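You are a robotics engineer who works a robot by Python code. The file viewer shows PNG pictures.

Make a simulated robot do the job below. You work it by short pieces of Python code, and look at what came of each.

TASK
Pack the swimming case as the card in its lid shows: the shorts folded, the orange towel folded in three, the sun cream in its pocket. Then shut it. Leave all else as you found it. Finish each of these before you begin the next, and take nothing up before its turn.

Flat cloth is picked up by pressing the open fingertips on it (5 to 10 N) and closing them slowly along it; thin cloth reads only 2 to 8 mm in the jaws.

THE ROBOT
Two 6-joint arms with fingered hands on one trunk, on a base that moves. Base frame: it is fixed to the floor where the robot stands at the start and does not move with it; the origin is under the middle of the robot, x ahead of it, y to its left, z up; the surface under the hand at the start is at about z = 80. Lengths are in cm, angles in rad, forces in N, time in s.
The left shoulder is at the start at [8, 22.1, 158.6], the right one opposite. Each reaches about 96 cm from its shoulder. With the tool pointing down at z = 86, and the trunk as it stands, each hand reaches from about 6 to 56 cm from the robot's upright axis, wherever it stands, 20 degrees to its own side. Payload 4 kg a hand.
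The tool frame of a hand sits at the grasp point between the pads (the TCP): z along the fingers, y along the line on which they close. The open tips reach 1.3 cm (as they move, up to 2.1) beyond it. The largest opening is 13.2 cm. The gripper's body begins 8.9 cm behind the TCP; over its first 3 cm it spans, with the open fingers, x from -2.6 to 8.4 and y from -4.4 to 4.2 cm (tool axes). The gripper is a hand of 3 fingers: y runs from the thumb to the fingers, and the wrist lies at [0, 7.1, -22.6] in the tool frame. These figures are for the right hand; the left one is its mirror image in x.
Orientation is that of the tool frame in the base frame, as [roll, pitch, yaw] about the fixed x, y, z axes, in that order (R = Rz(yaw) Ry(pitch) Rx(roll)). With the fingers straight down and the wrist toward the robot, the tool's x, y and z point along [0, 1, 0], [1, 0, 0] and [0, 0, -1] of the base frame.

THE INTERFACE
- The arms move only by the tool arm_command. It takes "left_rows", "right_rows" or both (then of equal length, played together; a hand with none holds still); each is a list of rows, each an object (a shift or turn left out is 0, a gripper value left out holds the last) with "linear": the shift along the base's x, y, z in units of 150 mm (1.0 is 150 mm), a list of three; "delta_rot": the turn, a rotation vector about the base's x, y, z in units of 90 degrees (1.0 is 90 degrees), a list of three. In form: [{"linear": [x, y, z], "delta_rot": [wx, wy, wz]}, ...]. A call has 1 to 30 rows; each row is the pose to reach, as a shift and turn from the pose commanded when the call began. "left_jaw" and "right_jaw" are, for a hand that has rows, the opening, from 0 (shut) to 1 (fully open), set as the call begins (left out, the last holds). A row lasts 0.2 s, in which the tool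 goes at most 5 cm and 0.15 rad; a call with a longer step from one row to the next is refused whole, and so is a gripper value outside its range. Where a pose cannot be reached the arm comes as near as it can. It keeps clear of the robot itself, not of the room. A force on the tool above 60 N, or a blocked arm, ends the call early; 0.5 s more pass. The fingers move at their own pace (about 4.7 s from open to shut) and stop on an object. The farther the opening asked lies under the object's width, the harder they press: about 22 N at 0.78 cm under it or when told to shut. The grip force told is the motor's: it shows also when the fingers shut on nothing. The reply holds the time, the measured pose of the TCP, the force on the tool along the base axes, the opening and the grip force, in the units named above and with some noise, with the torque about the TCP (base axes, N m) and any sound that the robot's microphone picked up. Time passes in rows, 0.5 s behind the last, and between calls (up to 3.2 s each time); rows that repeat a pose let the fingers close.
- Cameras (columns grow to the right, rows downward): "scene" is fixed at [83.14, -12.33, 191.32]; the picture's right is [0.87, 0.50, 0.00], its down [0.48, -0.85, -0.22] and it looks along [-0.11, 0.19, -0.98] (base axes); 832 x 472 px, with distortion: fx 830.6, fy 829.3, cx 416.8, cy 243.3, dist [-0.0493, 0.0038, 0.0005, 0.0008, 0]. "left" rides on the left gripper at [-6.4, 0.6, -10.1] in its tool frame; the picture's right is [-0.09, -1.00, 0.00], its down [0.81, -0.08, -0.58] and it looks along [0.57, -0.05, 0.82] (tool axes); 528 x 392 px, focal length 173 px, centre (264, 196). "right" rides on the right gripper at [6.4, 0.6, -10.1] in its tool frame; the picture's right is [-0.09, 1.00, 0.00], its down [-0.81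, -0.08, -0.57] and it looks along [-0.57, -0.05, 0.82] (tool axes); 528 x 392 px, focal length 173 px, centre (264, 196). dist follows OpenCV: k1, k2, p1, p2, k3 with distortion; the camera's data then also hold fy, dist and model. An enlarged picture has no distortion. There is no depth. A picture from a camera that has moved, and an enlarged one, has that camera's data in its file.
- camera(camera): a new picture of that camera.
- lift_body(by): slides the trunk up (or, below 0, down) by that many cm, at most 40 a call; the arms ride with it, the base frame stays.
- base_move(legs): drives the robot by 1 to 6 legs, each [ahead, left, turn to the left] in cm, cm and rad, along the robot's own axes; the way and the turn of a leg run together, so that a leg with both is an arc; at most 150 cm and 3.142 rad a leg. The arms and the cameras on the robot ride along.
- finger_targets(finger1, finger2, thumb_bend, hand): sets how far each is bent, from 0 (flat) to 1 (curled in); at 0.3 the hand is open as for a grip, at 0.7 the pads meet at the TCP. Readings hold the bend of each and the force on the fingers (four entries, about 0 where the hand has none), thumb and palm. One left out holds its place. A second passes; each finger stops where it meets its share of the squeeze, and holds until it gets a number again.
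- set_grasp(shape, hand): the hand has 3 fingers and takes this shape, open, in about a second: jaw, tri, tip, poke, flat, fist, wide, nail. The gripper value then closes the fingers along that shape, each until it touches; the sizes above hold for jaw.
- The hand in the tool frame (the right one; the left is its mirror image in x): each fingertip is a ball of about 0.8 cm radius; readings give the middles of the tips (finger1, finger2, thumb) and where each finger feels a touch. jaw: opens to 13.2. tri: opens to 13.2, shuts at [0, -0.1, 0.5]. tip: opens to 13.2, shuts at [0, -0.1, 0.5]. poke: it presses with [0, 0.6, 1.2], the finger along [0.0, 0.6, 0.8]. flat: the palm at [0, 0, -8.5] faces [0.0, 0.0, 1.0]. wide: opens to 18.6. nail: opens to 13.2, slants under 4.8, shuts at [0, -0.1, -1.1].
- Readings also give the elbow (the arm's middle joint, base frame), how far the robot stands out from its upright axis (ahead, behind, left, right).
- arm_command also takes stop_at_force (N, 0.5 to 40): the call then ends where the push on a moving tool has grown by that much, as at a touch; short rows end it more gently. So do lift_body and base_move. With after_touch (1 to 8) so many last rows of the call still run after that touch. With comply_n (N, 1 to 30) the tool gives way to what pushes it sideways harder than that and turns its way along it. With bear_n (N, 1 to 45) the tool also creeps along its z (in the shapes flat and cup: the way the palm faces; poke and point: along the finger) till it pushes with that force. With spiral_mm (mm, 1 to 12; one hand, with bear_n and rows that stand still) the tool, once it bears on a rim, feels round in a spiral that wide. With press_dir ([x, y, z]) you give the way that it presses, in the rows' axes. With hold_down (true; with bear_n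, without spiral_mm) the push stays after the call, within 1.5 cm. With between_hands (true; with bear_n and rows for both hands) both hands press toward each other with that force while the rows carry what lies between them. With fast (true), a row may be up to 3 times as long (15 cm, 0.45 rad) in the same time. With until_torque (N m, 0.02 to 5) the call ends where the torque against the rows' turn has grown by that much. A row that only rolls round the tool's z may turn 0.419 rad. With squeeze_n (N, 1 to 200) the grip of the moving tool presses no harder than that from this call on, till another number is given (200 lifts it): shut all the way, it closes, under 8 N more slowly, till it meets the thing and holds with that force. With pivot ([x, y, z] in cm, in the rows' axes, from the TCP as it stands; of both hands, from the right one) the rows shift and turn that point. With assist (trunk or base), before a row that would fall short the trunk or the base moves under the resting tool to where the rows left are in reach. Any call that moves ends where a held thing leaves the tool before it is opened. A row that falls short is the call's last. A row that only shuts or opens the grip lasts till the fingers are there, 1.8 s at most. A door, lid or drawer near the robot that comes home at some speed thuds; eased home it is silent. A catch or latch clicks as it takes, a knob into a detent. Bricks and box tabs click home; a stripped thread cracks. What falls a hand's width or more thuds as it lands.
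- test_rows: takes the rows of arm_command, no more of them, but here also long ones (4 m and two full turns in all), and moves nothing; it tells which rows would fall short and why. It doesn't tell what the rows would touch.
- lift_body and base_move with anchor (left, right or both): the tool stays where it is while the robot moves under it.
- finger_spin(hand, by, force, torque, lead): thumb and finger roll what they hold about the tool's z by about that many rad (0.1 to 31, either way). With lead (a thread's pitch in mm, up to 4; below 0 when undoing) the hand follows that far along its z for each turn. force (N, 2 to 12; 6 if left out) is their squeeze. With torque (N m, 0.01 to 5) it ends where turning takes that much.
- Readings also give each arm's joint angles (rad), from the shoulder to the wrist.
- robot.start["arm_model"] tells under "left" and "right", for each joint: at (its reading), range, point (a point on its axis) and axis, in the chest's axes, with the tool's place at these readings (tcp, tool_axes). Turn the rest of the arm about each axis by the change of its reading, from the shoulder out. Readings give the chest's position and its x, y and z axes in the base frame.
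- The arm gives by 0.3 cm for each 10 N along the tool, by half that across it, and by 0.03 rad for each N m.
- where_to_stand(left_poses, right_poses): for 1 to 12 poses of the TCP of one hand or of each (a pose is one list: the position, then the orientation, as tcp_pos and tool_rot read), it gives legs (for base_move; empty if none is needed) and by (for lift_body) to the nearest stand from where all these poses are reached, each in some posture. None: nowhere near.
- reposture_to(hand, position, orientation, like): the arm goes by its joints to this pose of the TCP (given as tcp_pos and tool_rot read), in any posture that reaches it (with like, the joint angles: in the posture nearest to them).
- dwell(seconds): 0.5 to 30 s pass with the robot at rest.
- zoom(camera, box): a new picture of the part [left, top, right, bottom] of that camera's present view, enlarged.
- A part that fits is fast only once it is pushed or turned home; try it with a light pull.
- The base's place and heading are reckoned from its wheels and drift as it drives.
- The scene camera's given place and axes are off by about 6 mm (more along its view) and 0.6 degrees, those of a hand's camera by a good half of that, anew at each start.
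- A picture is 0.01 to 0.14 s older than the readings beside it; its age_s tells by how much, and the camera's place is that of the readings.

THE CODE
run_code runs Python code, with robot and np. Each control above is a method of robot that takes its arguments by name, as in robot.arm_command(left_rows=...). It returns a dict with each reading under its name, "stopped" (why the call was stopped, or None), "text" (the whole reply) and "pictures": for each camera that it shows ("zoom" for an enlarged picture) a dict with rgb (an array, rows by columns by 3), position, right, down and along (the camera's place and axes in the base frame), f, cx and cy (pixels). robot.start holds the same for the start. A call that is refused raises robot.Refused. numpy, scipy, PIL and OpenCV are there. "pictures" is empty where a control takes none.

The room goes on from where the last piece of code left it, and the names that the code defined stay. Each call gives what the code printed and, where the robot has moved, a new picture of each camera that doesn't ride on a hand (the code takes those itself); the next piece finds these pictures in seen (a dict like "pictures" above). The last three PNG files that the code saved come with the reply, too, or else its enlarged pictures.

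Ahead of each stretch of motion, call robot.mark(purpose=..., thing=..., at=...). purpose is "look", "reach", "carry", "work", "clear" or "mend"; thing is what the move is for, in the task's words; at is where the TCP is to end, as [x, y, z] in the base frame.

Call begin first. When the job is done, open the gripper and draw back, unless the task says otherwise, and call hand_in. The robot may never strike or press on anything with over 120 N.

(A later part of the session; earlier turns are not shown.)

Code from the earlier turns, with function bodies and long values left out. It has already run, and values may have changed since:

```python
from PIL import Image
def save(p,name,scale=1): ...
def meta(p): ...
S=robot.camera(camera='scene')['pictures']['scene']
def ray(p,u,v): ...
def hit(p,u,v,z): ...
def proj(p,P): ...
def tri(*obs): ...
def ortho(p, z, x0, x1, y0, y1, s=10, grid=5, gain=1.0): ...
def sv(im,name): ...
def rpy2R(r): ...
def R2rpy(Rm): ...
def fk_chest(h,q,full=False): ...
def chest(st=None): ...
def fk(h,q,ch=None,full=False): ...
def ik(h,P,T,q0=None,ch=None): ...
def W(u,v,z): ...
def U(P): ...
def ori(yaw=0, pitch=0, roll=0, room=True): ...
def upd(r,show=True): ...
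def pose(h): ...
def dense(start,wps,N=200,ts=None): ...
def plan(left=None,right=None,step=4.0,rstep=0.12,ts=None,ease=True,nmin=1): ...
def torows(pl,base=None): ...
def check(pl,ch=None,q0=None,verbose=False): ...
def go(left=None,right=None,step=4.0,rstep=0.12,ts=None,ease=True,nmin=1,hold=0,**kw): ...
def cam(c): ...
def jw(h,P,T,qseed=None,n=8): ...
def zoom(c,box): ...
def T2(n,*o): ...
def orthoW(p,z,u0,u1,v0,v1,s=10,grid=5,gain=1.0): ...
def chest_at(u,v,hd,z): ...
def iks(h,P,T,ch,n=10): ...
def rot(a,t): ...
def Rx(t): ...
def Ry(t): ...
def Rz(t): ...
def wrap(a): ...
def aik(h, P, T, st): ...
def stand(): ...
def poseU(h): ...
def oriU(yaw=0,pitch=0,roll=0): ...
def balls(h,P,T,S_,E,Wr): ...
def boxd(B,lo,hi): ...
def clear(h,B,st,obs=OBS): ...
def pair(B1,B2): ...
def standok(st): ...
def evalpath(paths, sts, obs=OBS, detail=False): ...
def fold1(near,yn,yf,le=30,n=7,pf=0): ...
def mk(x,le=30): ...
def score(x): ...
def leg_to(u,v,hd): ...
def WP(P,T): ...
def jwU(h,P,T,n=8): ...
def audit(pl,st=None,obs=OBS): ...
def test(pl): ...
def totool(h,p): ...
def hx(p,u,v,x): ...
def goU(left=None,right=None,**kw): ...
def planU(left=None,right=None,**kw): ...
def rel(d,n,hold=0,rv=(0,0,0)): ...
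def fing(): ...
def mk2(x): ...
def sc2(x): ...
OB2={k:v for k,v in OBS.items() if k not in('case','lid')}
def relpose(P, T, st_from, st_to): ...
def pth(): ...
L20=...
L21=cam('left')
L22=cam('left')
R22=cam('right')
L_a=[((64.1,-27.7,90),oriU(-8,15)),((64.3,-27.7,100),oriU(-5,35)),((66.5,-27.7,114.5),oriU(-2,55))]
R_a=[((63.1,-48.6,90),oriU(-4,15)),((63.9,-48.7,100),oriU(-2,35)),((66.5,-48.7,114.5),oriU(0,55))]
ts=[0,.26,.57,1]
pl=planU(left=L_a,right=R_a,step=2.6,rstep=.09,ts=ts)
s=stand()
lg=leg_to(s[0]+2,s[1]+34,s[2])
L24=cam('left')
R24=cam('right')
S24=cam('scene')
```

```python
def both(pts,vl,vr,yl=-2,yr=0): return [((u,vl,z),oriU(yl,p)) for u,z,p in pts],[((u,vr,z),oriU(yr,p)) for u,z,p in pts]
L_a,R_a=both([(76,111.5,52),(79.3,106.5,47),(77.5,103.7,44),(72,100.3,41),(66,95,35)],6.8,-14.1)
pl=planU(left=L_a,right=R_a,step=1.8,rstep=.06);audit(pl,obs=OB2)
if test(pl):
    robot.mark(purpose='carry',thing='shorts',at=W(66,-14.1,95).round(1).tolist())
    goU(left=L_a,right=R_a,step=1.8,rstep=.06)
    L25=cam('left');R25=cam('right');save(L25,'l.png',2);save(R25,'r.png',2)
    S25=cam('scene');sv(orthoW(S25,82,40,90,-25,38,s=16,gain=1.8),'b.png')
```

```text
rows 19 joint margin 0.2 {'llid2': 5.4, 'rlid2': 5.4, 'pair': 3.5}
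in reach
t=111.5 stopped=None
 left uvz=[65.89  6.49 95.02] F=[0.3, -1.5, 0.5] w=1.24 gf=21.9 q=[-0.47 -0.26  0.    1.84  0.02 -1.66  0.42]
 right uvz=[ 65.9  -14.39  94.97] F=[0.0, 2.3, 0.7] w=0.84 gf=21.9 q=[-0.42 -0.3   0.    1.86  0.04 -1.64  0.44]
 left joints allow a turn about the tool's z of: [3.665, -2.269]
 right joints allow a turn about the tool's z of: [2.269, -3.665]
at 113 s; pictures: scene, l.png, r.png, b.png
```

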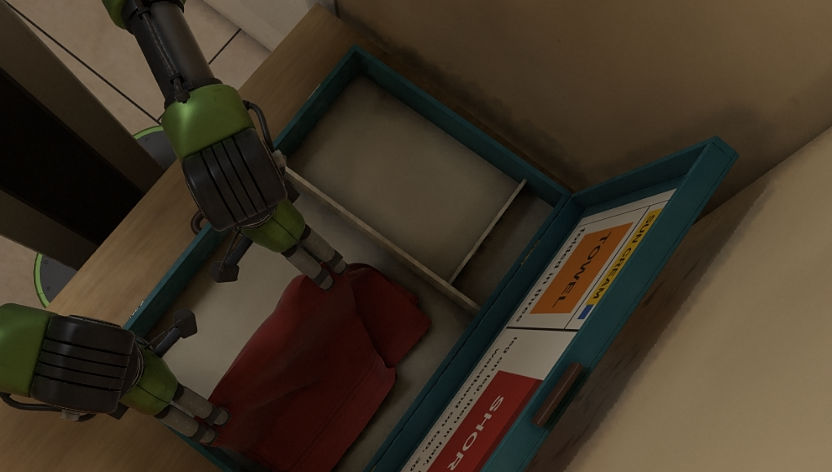

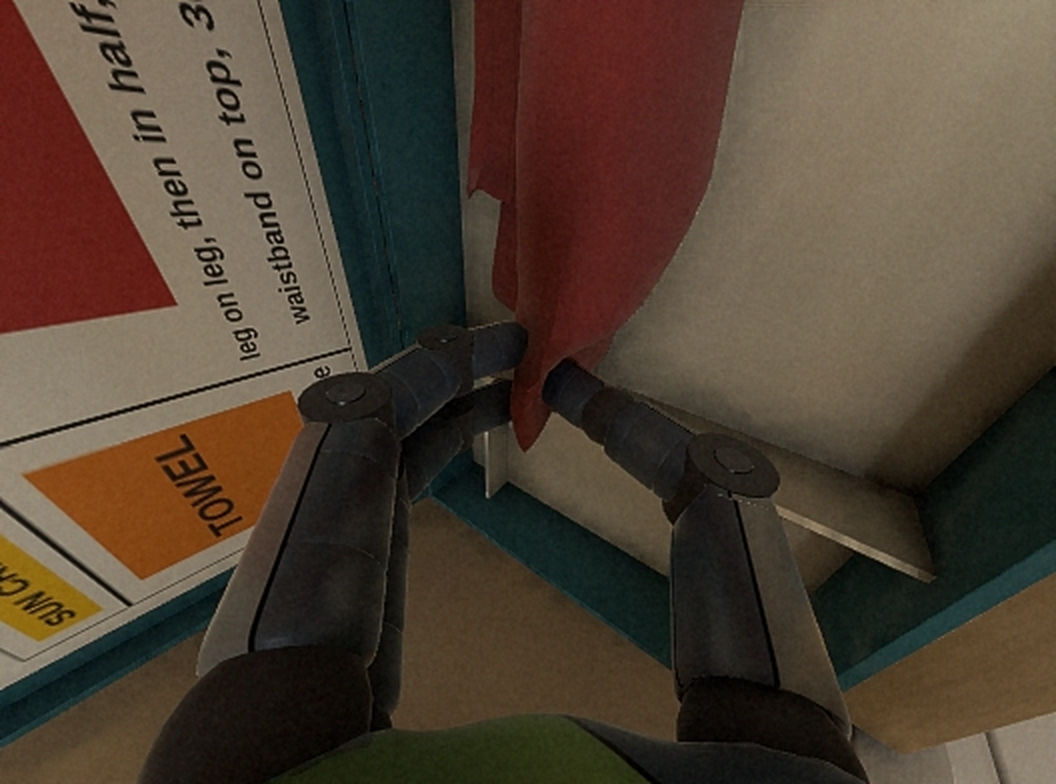

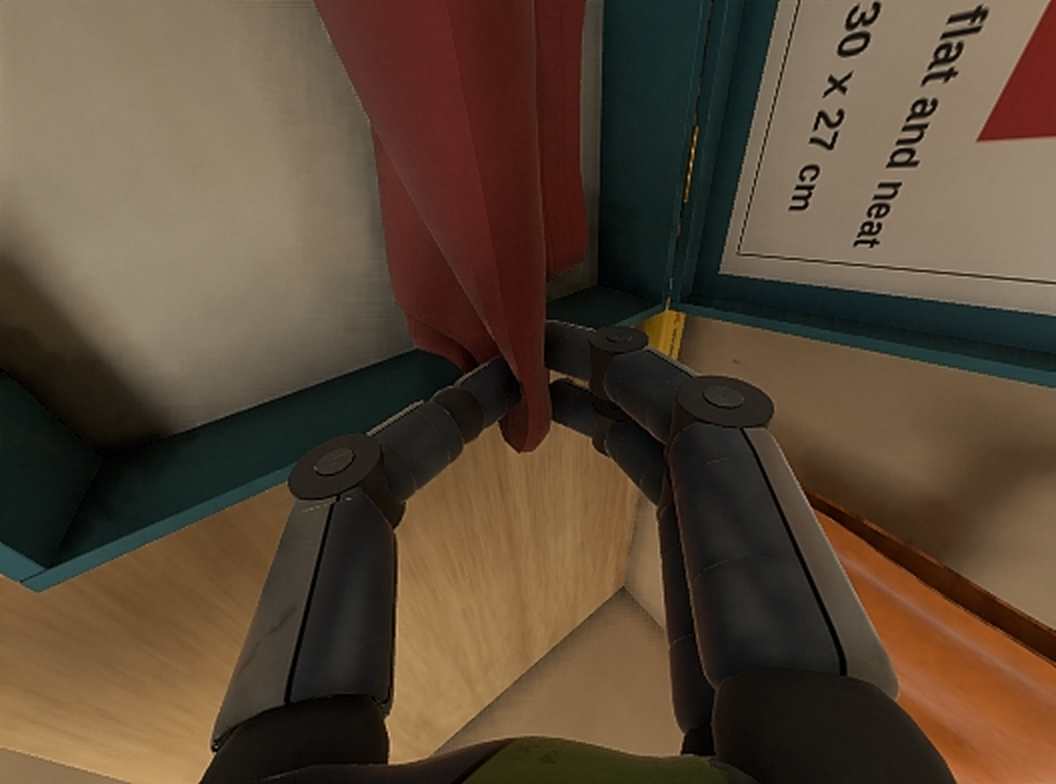

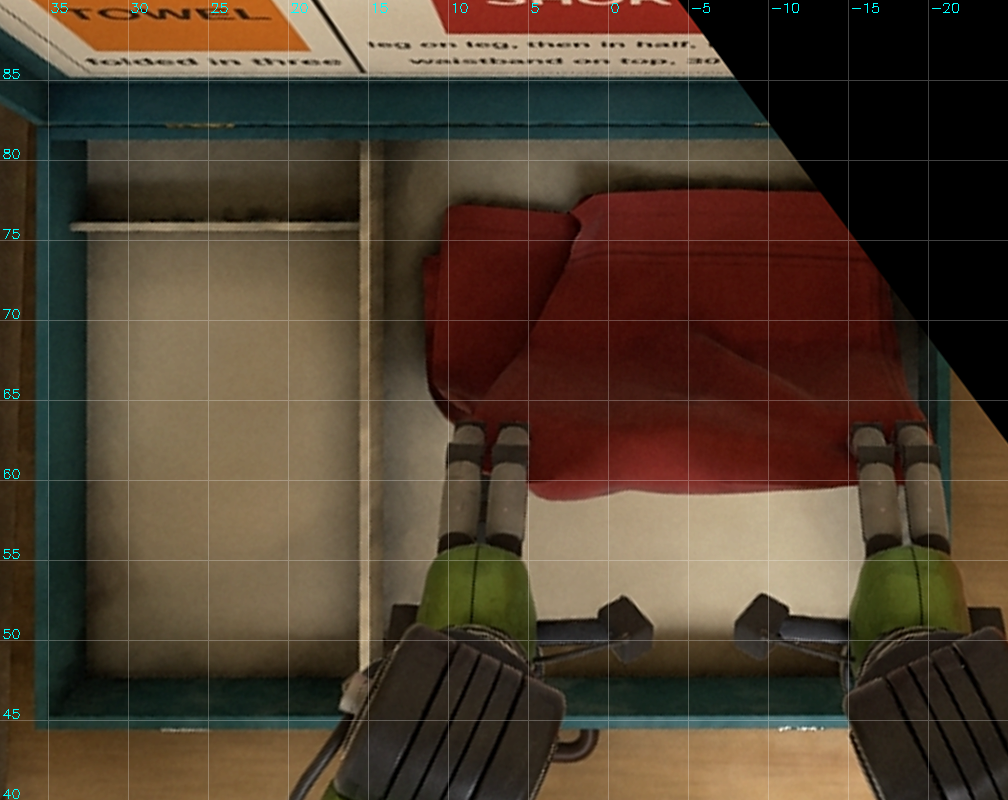

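```python
Z1=zoom('scene',[300,240,470,400]);Image.fromarray(np.clip((Z1['rgb']/255.)**.6*330,0,255).astype('uint8')).resize((1248,711),Image.LANCZOS).save('z1.png')
Z2=zoom('left',[200,40,390,230]);Image.fromarray(np.clip((Z2['rgb']/255.)**.7*300,0,255).astype('uint8')).resize((1056,784),Image.LANCZOS).save('z2.png')
```

```text
at 116 s; pictures: z1.png, z2.png
```

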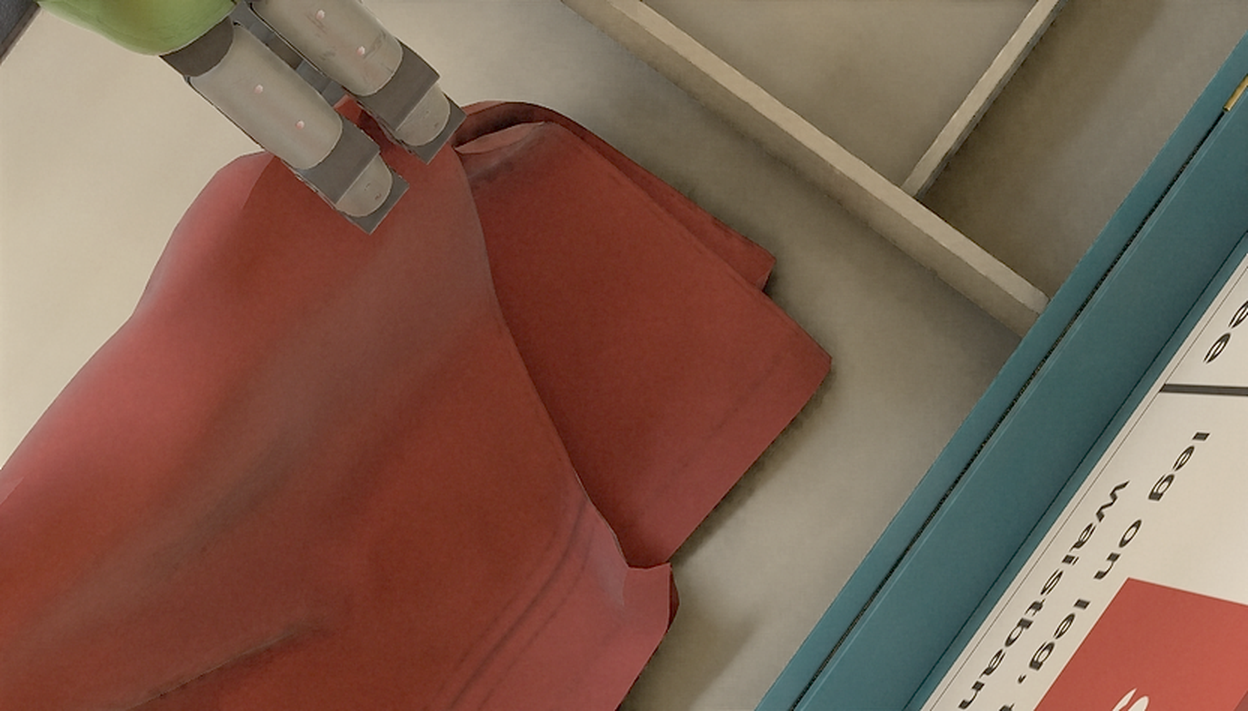

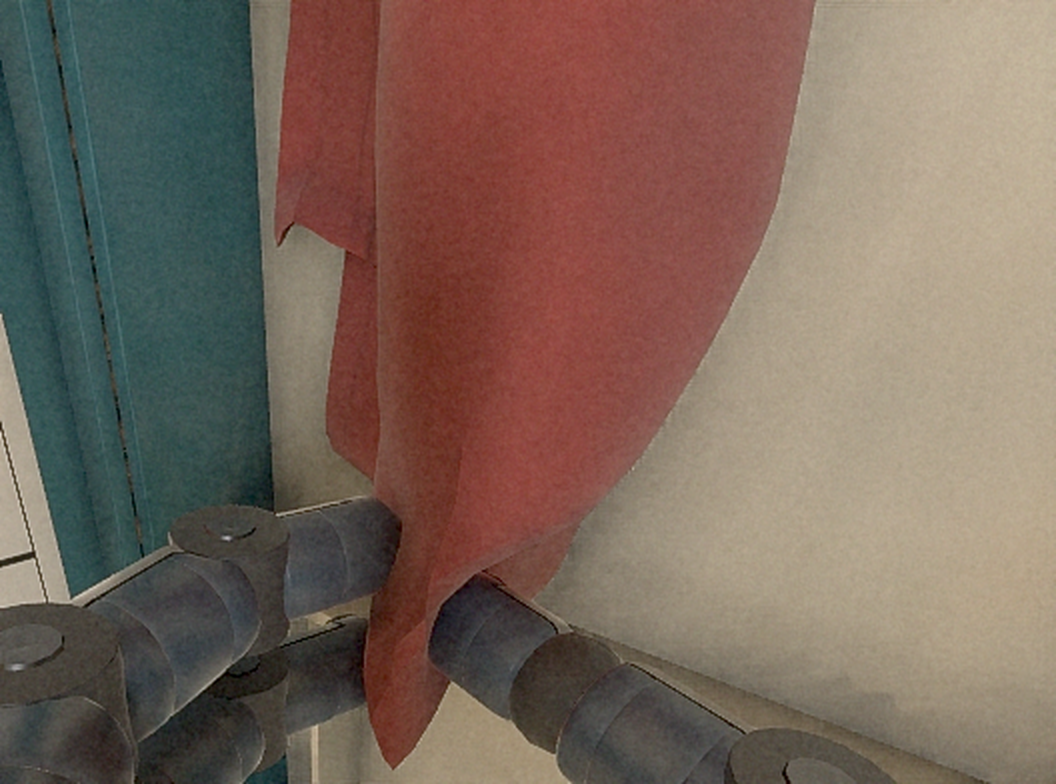

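```python
Z1=zoom('scene',[385,280,445,350]);print(meta(Z1));im=np.clip((Z1['rgb']/255.)**.6*380,0,255).astype('uint8');Image.fromarray(im[60:420,230:620]).resize((1170,1080),Image.LANCZOS).save('z1.png')
```

```text
{'position': array([ 83.14, -12.33, 191.32]), 'right': array([0.8682, 0.4962, 0.    ]), 'down': array([ 0.4839, -0.8466, -0.2216]), 'along': array([-0.1099,  0.1924, -0.9751]), 'f': 5601.0, 'cx': 428.1, 'cy': -247.7, 'age_s': 0.11}
at 120 s; pictures: z1.png
```

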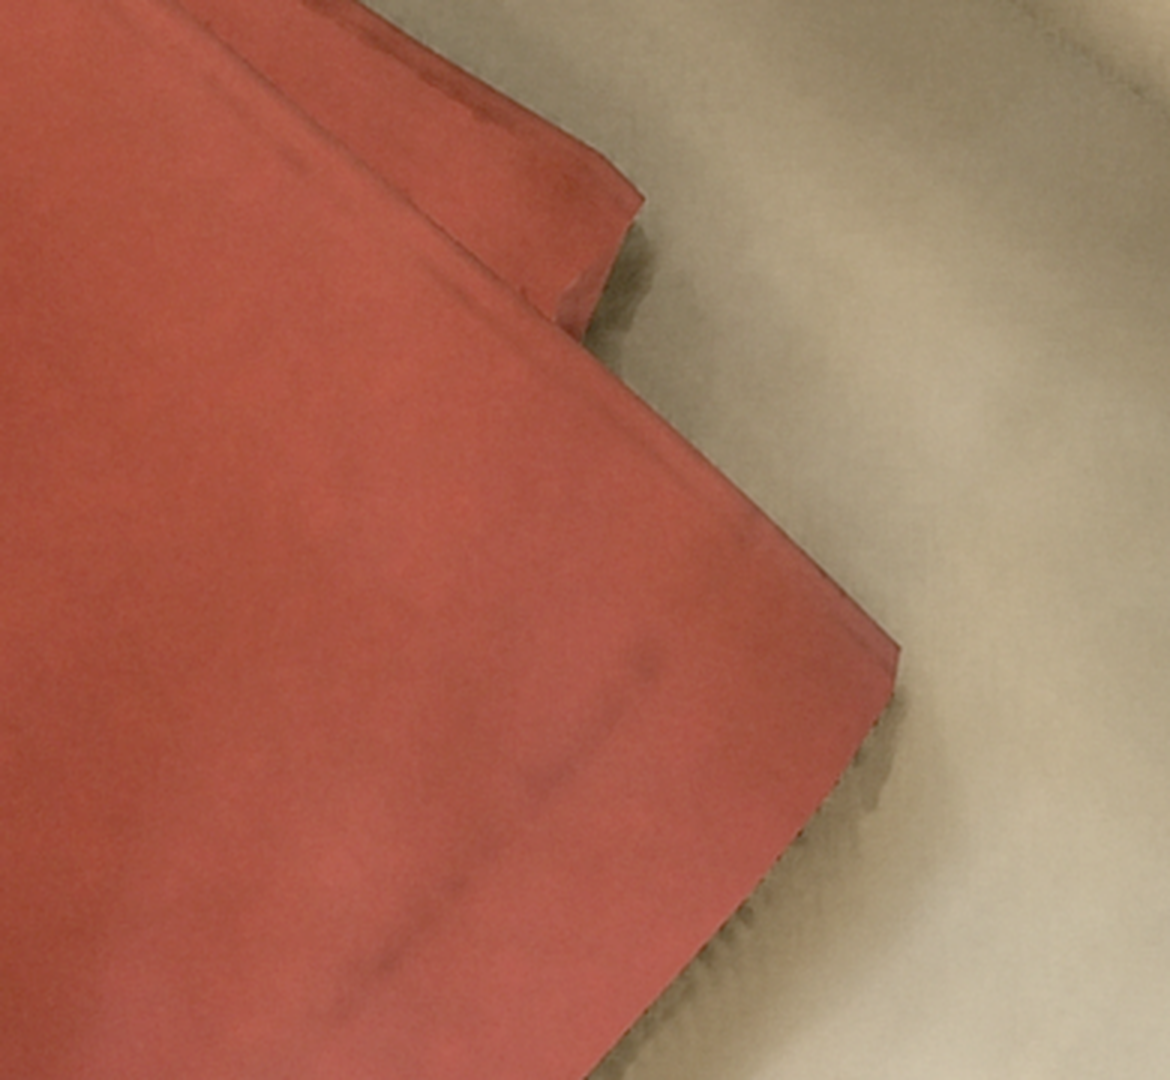

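```python
L_a=[((70,6.7,102.5),oriU(-2,38,-2)),((75,6.6,108.5),oriU(-2,41,-4)),((80.5,6.6,109.5),oriU(-2,42,-5))]
R_a=[((70,-14.2,101.7),oriU(0,38,-2)),((75,-14.2,107),oriU(0,41,-4)),((80.5,-14.2,107.6),oriU(0,41,-5))]
for w in L_a+R_a: pass
L_a=[(p,oriU(-2,a,b)) for (p,_),(a,b) in zip(L_a,[(38,2),(41,4),(42,5)])];R_a=[(p,oriU(0,a,b)) for (p,_),(a,b) in zip(R_a,[(38,2),(41,4),(41,5)])]
pl=planU(left=L_a,right=R_a,step=1.8,rstep=.06);audit(pl,obs=OB2)
if test(pl):
    robot.mark(purpose='mend',thing='shorts',at=W(80.5,-14.2,107.6).round(1).tolist())
    goU(left=L_a,right=R_a,step=1.8,rstep=.06)
    L26=cam('left');R26=cam('right');save(L26,'l.png',2);save(R26,'r.png',2)
    Z1=zoom('scene',[340,240,540,440]);Image.fromarray(np.clip((Z1['rgb']/255.)**.6*330,0,255).astype('uint8')).resize((1248,711),Image.LANCZOS).save('z1.png')
```

```text
rows 14 joint margin 0.03 {'llid2': 4.1, 'llid3': 6.0, 'lbody': 5.5, 'rlid2': 4.0, 'rlid3': 6.0, 'pair': 3.5}
in reach
t=127.2 stopped=None
 left uvz=[ 80.54   6.6  109.47] F=[0.0, -1.6, -1.0] w=1.24 gf=22.1 q=[-0.38  0.07  0.    1.89 -0.13 -1.96  0.29]
 right uvz=[ 80.49 -14.26 107.57] F=[-0.4, 2.9, 0.7] w=0.84 gf=21.7 q=[-0.24  0.02  0.    1.9   0.08 -1.88  0.28]
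 left joints allow a turn about the tool's z of: [3.316, -2.443]
 right joints allow a turn about the tool's z of: [2.443, -3.316]
at 128 s; pictures: scene, l.png, r.png, z1.png
```

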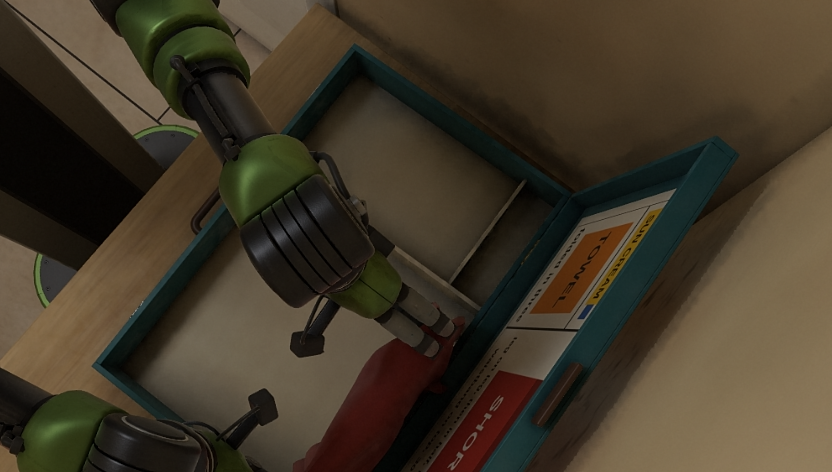

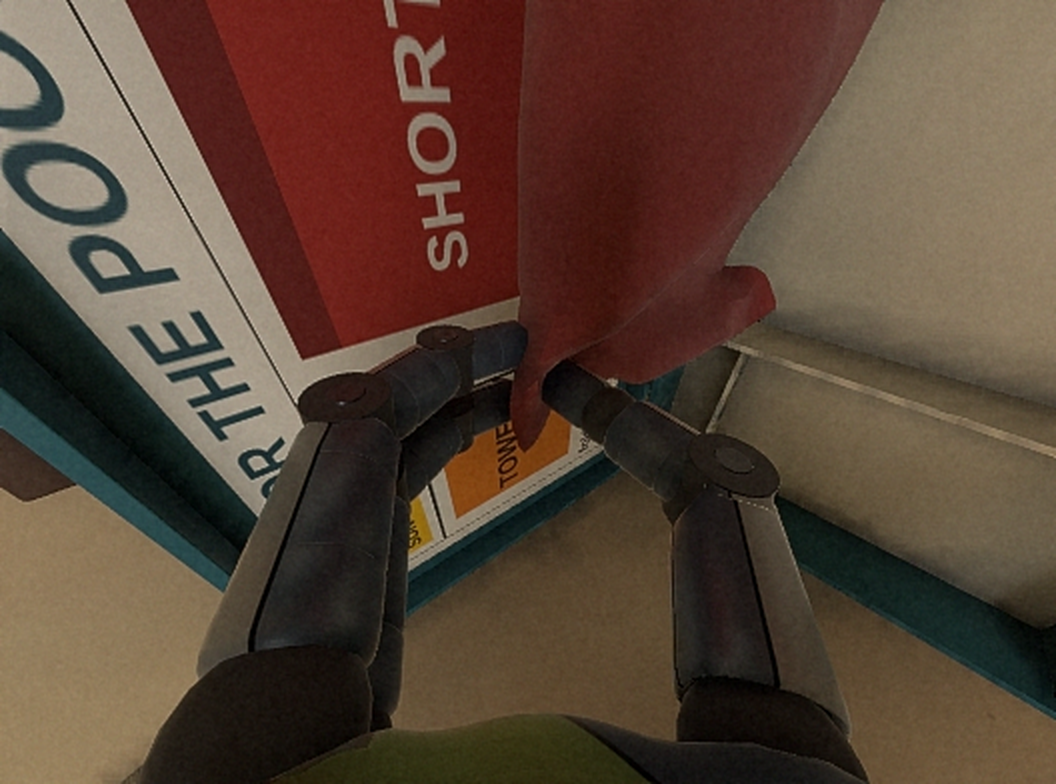

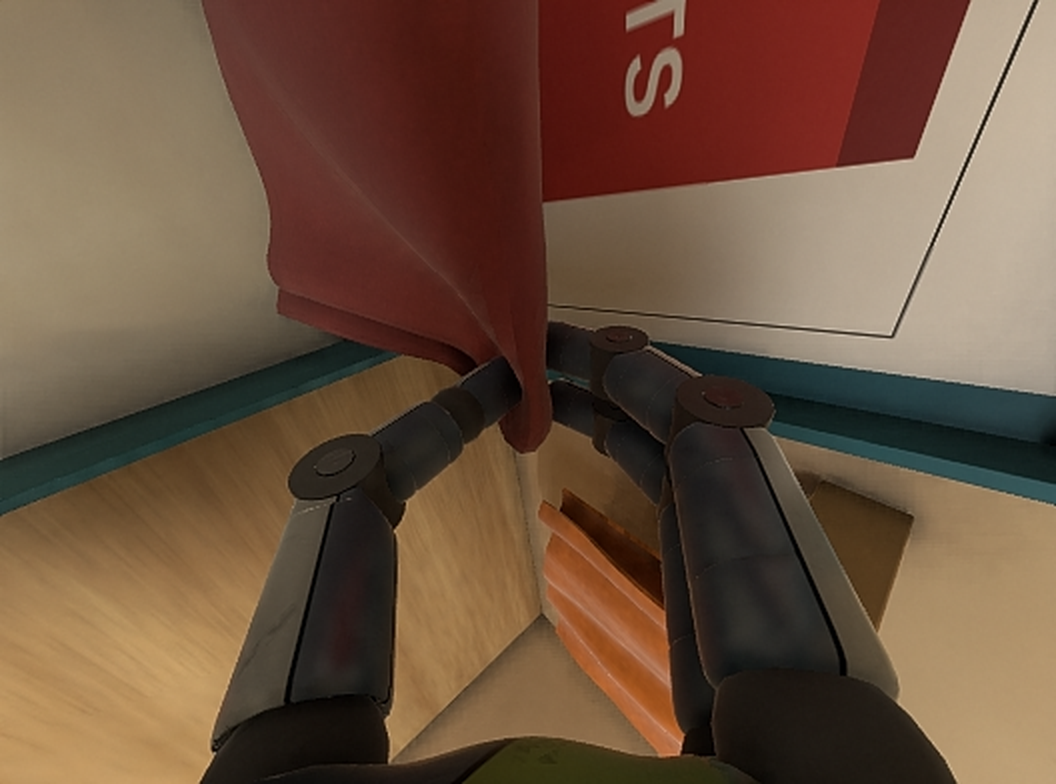

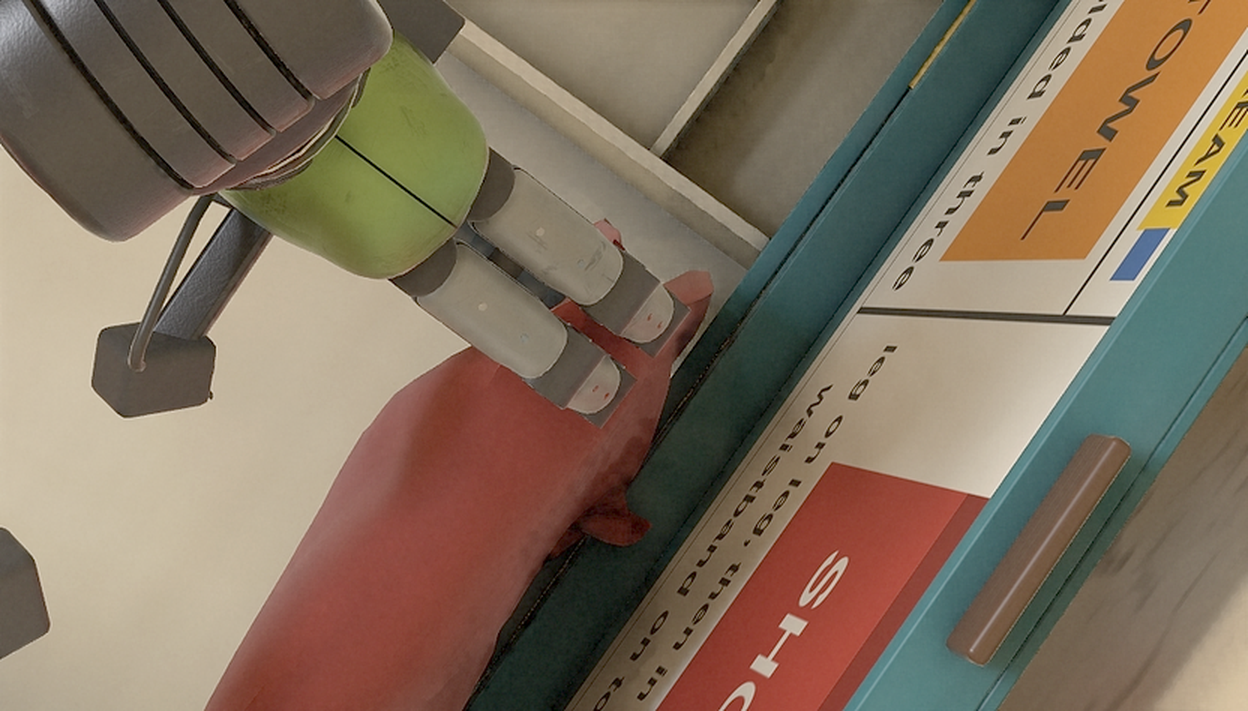

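```python
def onsphere(p,u,v,C,r):
    o,d=ray(p,u,v);b=d@(C-o);t=b+np.sqrt(b*b-((C-o)@(C-o)-r*r));return U(o+d*t).round(1)
Pl,Tl=pose('left');Pr,Tr=pose('right')
for r in(22,23.5): print(r,'corner',onsphere(L26,387,152,Pl,r),onsphere(L26,380,135,Pl,r-.5),'notch',onsphere(L26,362,132,Pl,r-1),'inner hems',onsphere(R26,139,158,Pr,r),onsphere(R26,138,143,Pr,r-2))
Z2=zoom('left',[270,90,420,220]);Image.fromarray(np.clip((Z2['rgb']/255.)**.7*330,0,255).astype('uint8')).resize((1056,784),Image.LANCZOS).save('z2.png')
# case floor height from two left views
T2('floor corner',(L25,462,247),(L24,468,313));T2('div end',(L25,466,289),(S,273,160))
```

```text
22 corner [76.6 10.1 88.1] [78.3  8.  88.1] notch [80.6  8.1 88.5] inner hems [ 75.5 -13.9  86.1] [ 76.2 -11.8  88.2]
23.5 corner [76.7 10.6 86.6] [78.5  8.5 86.6] notch [80.9  8.5 87.1] inner hems [ 75.6 -14.2  84.6] [ 76.3 -11.9  86.6]
floor corner [ 64.5  -5.6 120.9] [5.35, 5.35]
div end [48.4 14.8 86.1] [0.83, 0.83]
at 128 s; pictures: z2.png
```

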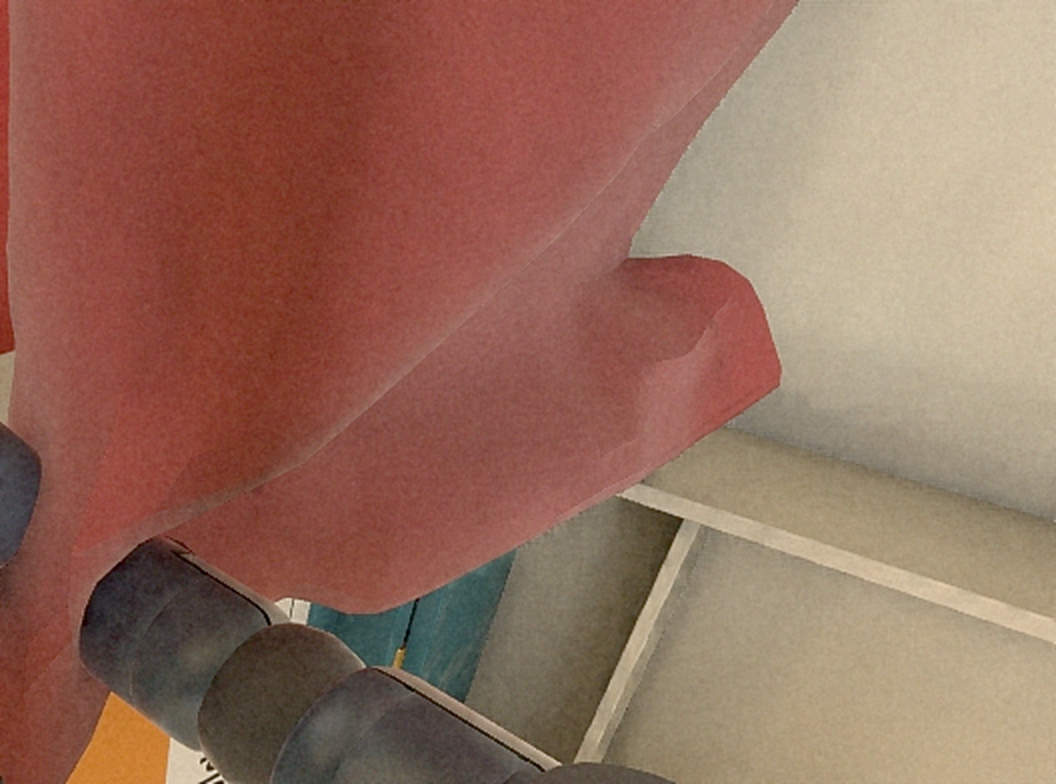

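```python
def crop(p,b,s=8): 
    im=np.clip((p['rgb']/255.)**.6*330,0,255).astype('uint8');return np.array(Image.fromarray(im[b[1]:b[3],b[0]:b[2]]).resize(((b[2]-b[0])*s,(b[3]-b[1])*s),Image.BICUBIC))
sv(np.hstack([crop(L24,(360,120,430,200)),crop(L26,(330,105,400,185))]),'a.png')
Z2=zoom('left',[340,115,400,175]);Image.fromarray(np.clip((Z2['rgb']/255.)**.7*400,0,255).astype('uint8')).resize((1056,784),Image.LANCZOS).save('z2.png')
```

```text
at 128 s; pictures: a.png, z2.png
```

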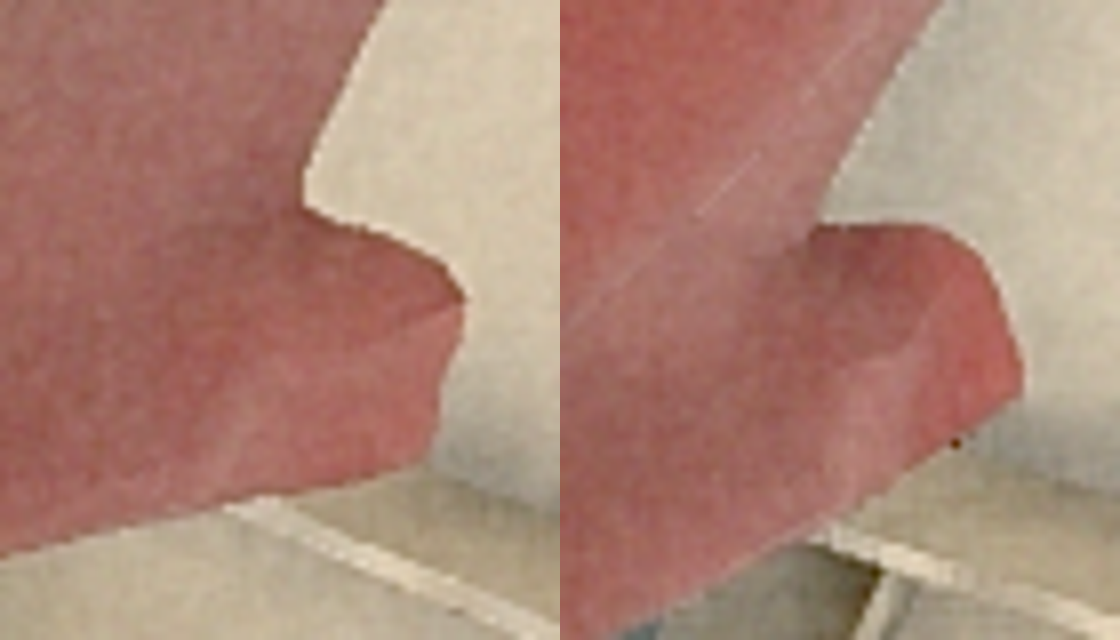

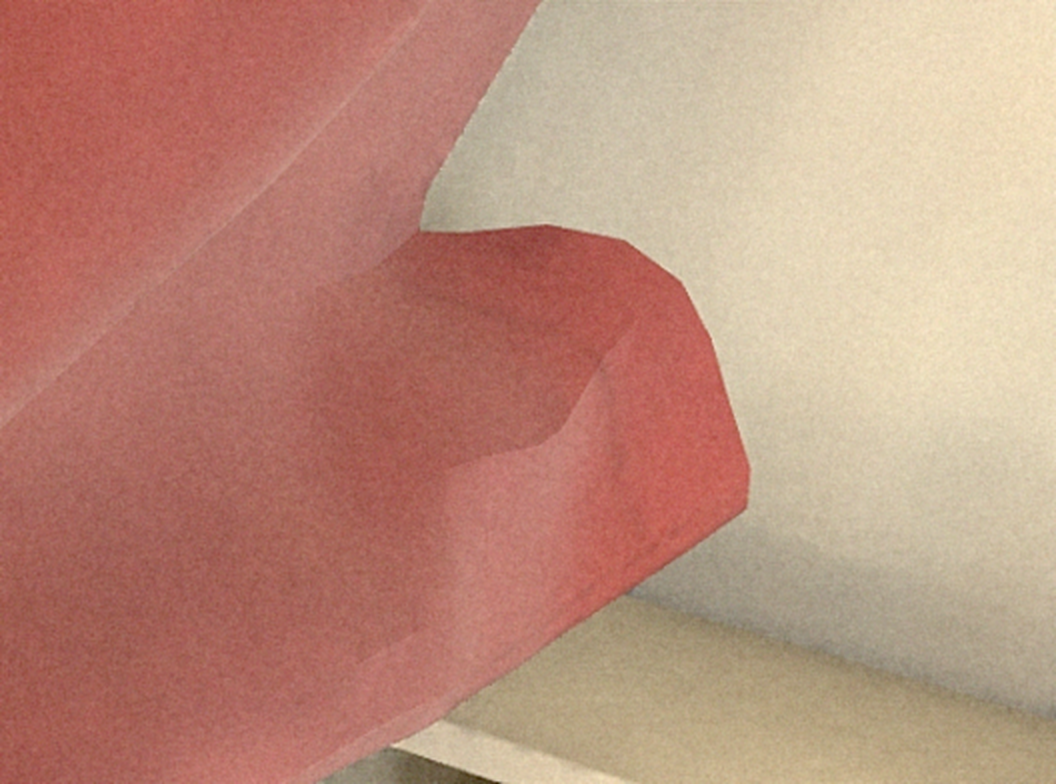

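```python
pts=[(80.8,2.2,105.3,1.4,41),(79,2.3,104.1,1.2,40),(74,1.4,101.9,1.0,38),(69,0.4,99.4,.6,35),(65,0,94.5,0,31)]
L_a=[((u,6.6+dv,z+t),oriU(-2,p,t*2.7)) for u,dv,z,t,p in pts];R_a=[((u,-14.25+dv,z),oriU(0,p,t*2.7)) for u,dv,z,t,p in pts]
pl=planU(left=L_a,right=R_a,step=2.3,rstep=.06);audit(pl,obs=OB2)
if test(pl):
    robot.mark(purpose='carry',thing='shorts',at=W(65,-14.25,94.5).round(1).tolist())
    goU(left=L_a,right=R_a,step=2.3,rstep=.06)
    L27=cam('left');R27=cam('right');save(R27,'r.png',2)
    S27=cam('scene');sv(orthoW(S27,82,40,90,-25,38,s=16,gain=1.8),'b.png')
    Z1=zoom('scene',[300,240,470,400]);Image.fromarray(np.clip((Z1['rgb']/255.)**.6*330,0,255).astype('uint8')).resize((1248,711),Image.LANCZOS).save('z1.png')
```

```text
rows 12 joint margin 0.06 {'llid2': 3.6, 'llid3': 5.7, 'lbody': 5.6, 'rlid2': 3.7, 'rlid3': 5.8, 'pair': 3.4}
in reach
t=131.1 stopped=None
 left uvz=[64.97  6.61 94.55] F=[-0.6, -1.4, 0.4] w=1.24 gf=22.0 q=[-0.46 -0.26  0.    1.83  0.04 -1.72  0.41]
 right uvz=[ 65.03 -14.25  94.51] F=[-0.3, 1.6, 0.6] w=0.84 gf=22.5 q=[-0.41 -0.28  0.    1.84  0.07 -1.71  0.43]
 left joints allow a turn about the tool's z of: [3.491, -2.269]
 right joints allow a turn about the tool's z of: [2.269, -3.491]
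at 132 s; pictures: scene, r.png, b.png, z1.png
```

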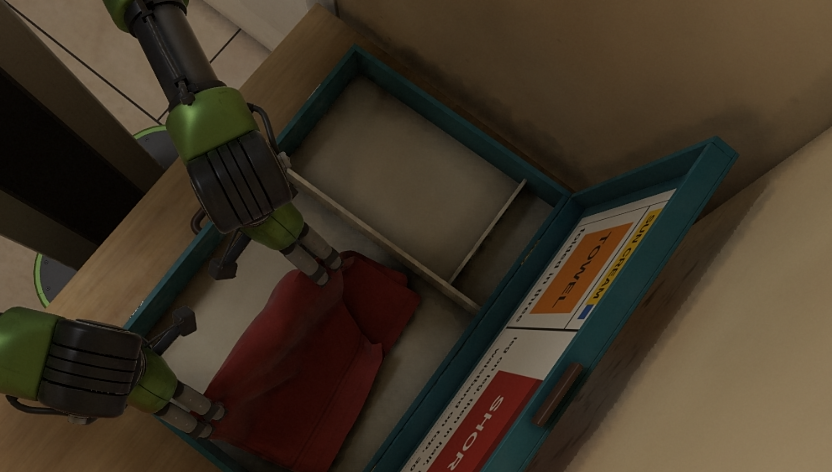

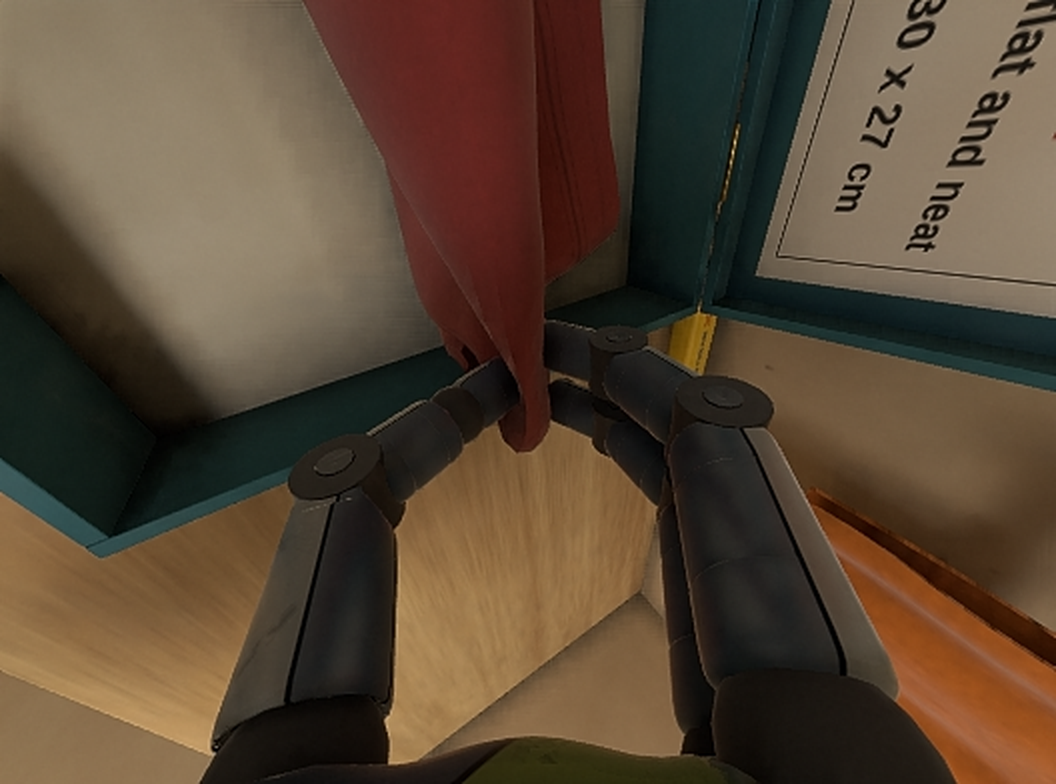

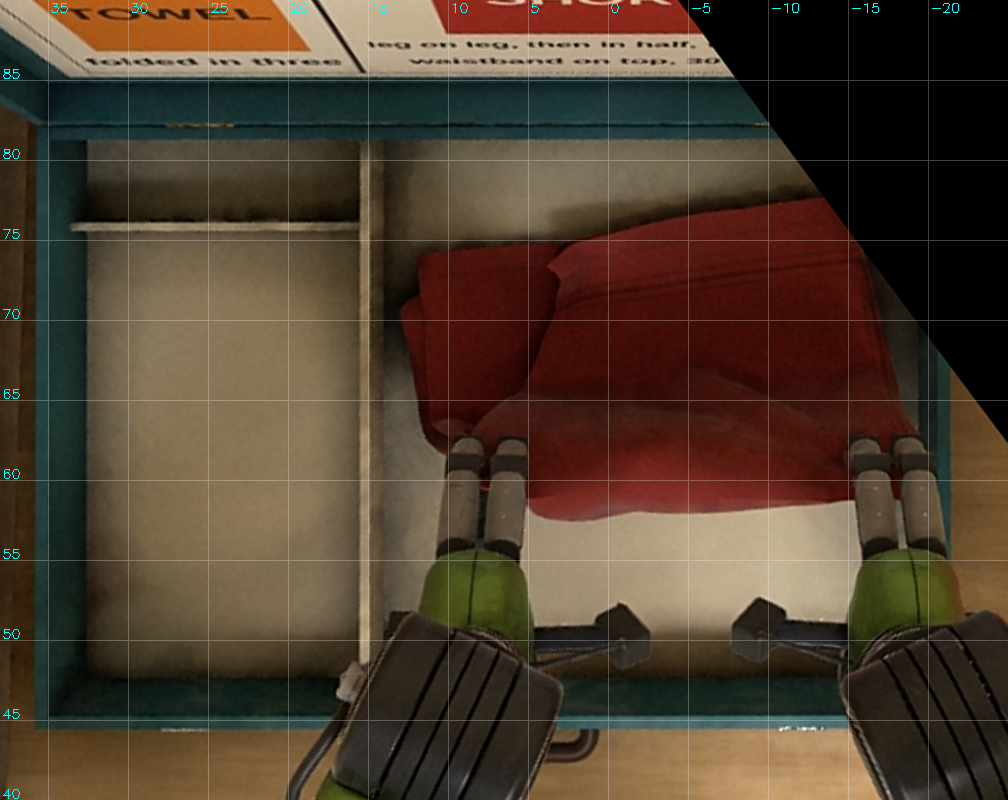

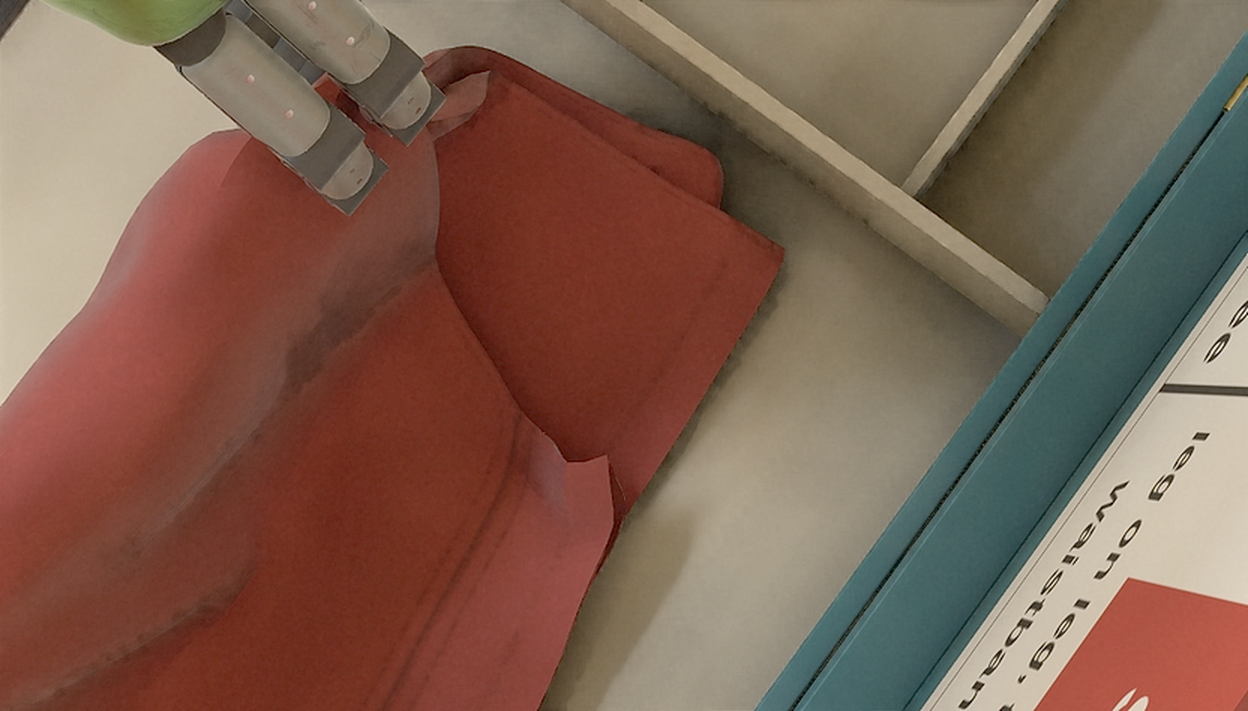

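```python
Z1=zoom('scene',[375,255,445,325]);im=np.clip((Z1['rgb']/255.)**.6*400,0,255).astype('uint8');Image.fromarray(im[60:420,230:620]).resize((1170,1080),Image.LANCZOS).save('z1.png')
Z2=zoom('left',[220,110,350,230]);Image.fromarray(np.clip((Z2['rgb']/255.)**.7*330,0,255).astype('uint8')).resize((1056,784),Image.LANCZOS).save('z2.png')
Z3=zoom('right',[160,100,290,220]);Image.fromarray(np.clip((Z3['rgb']/255.)**.7*330,0,255).astype('uint8')).resize((1056,784),Image.LANCZOS).save('z3.png')
```

```text
at 137 s; pictures: z1.png, z2.png, z3.png
```

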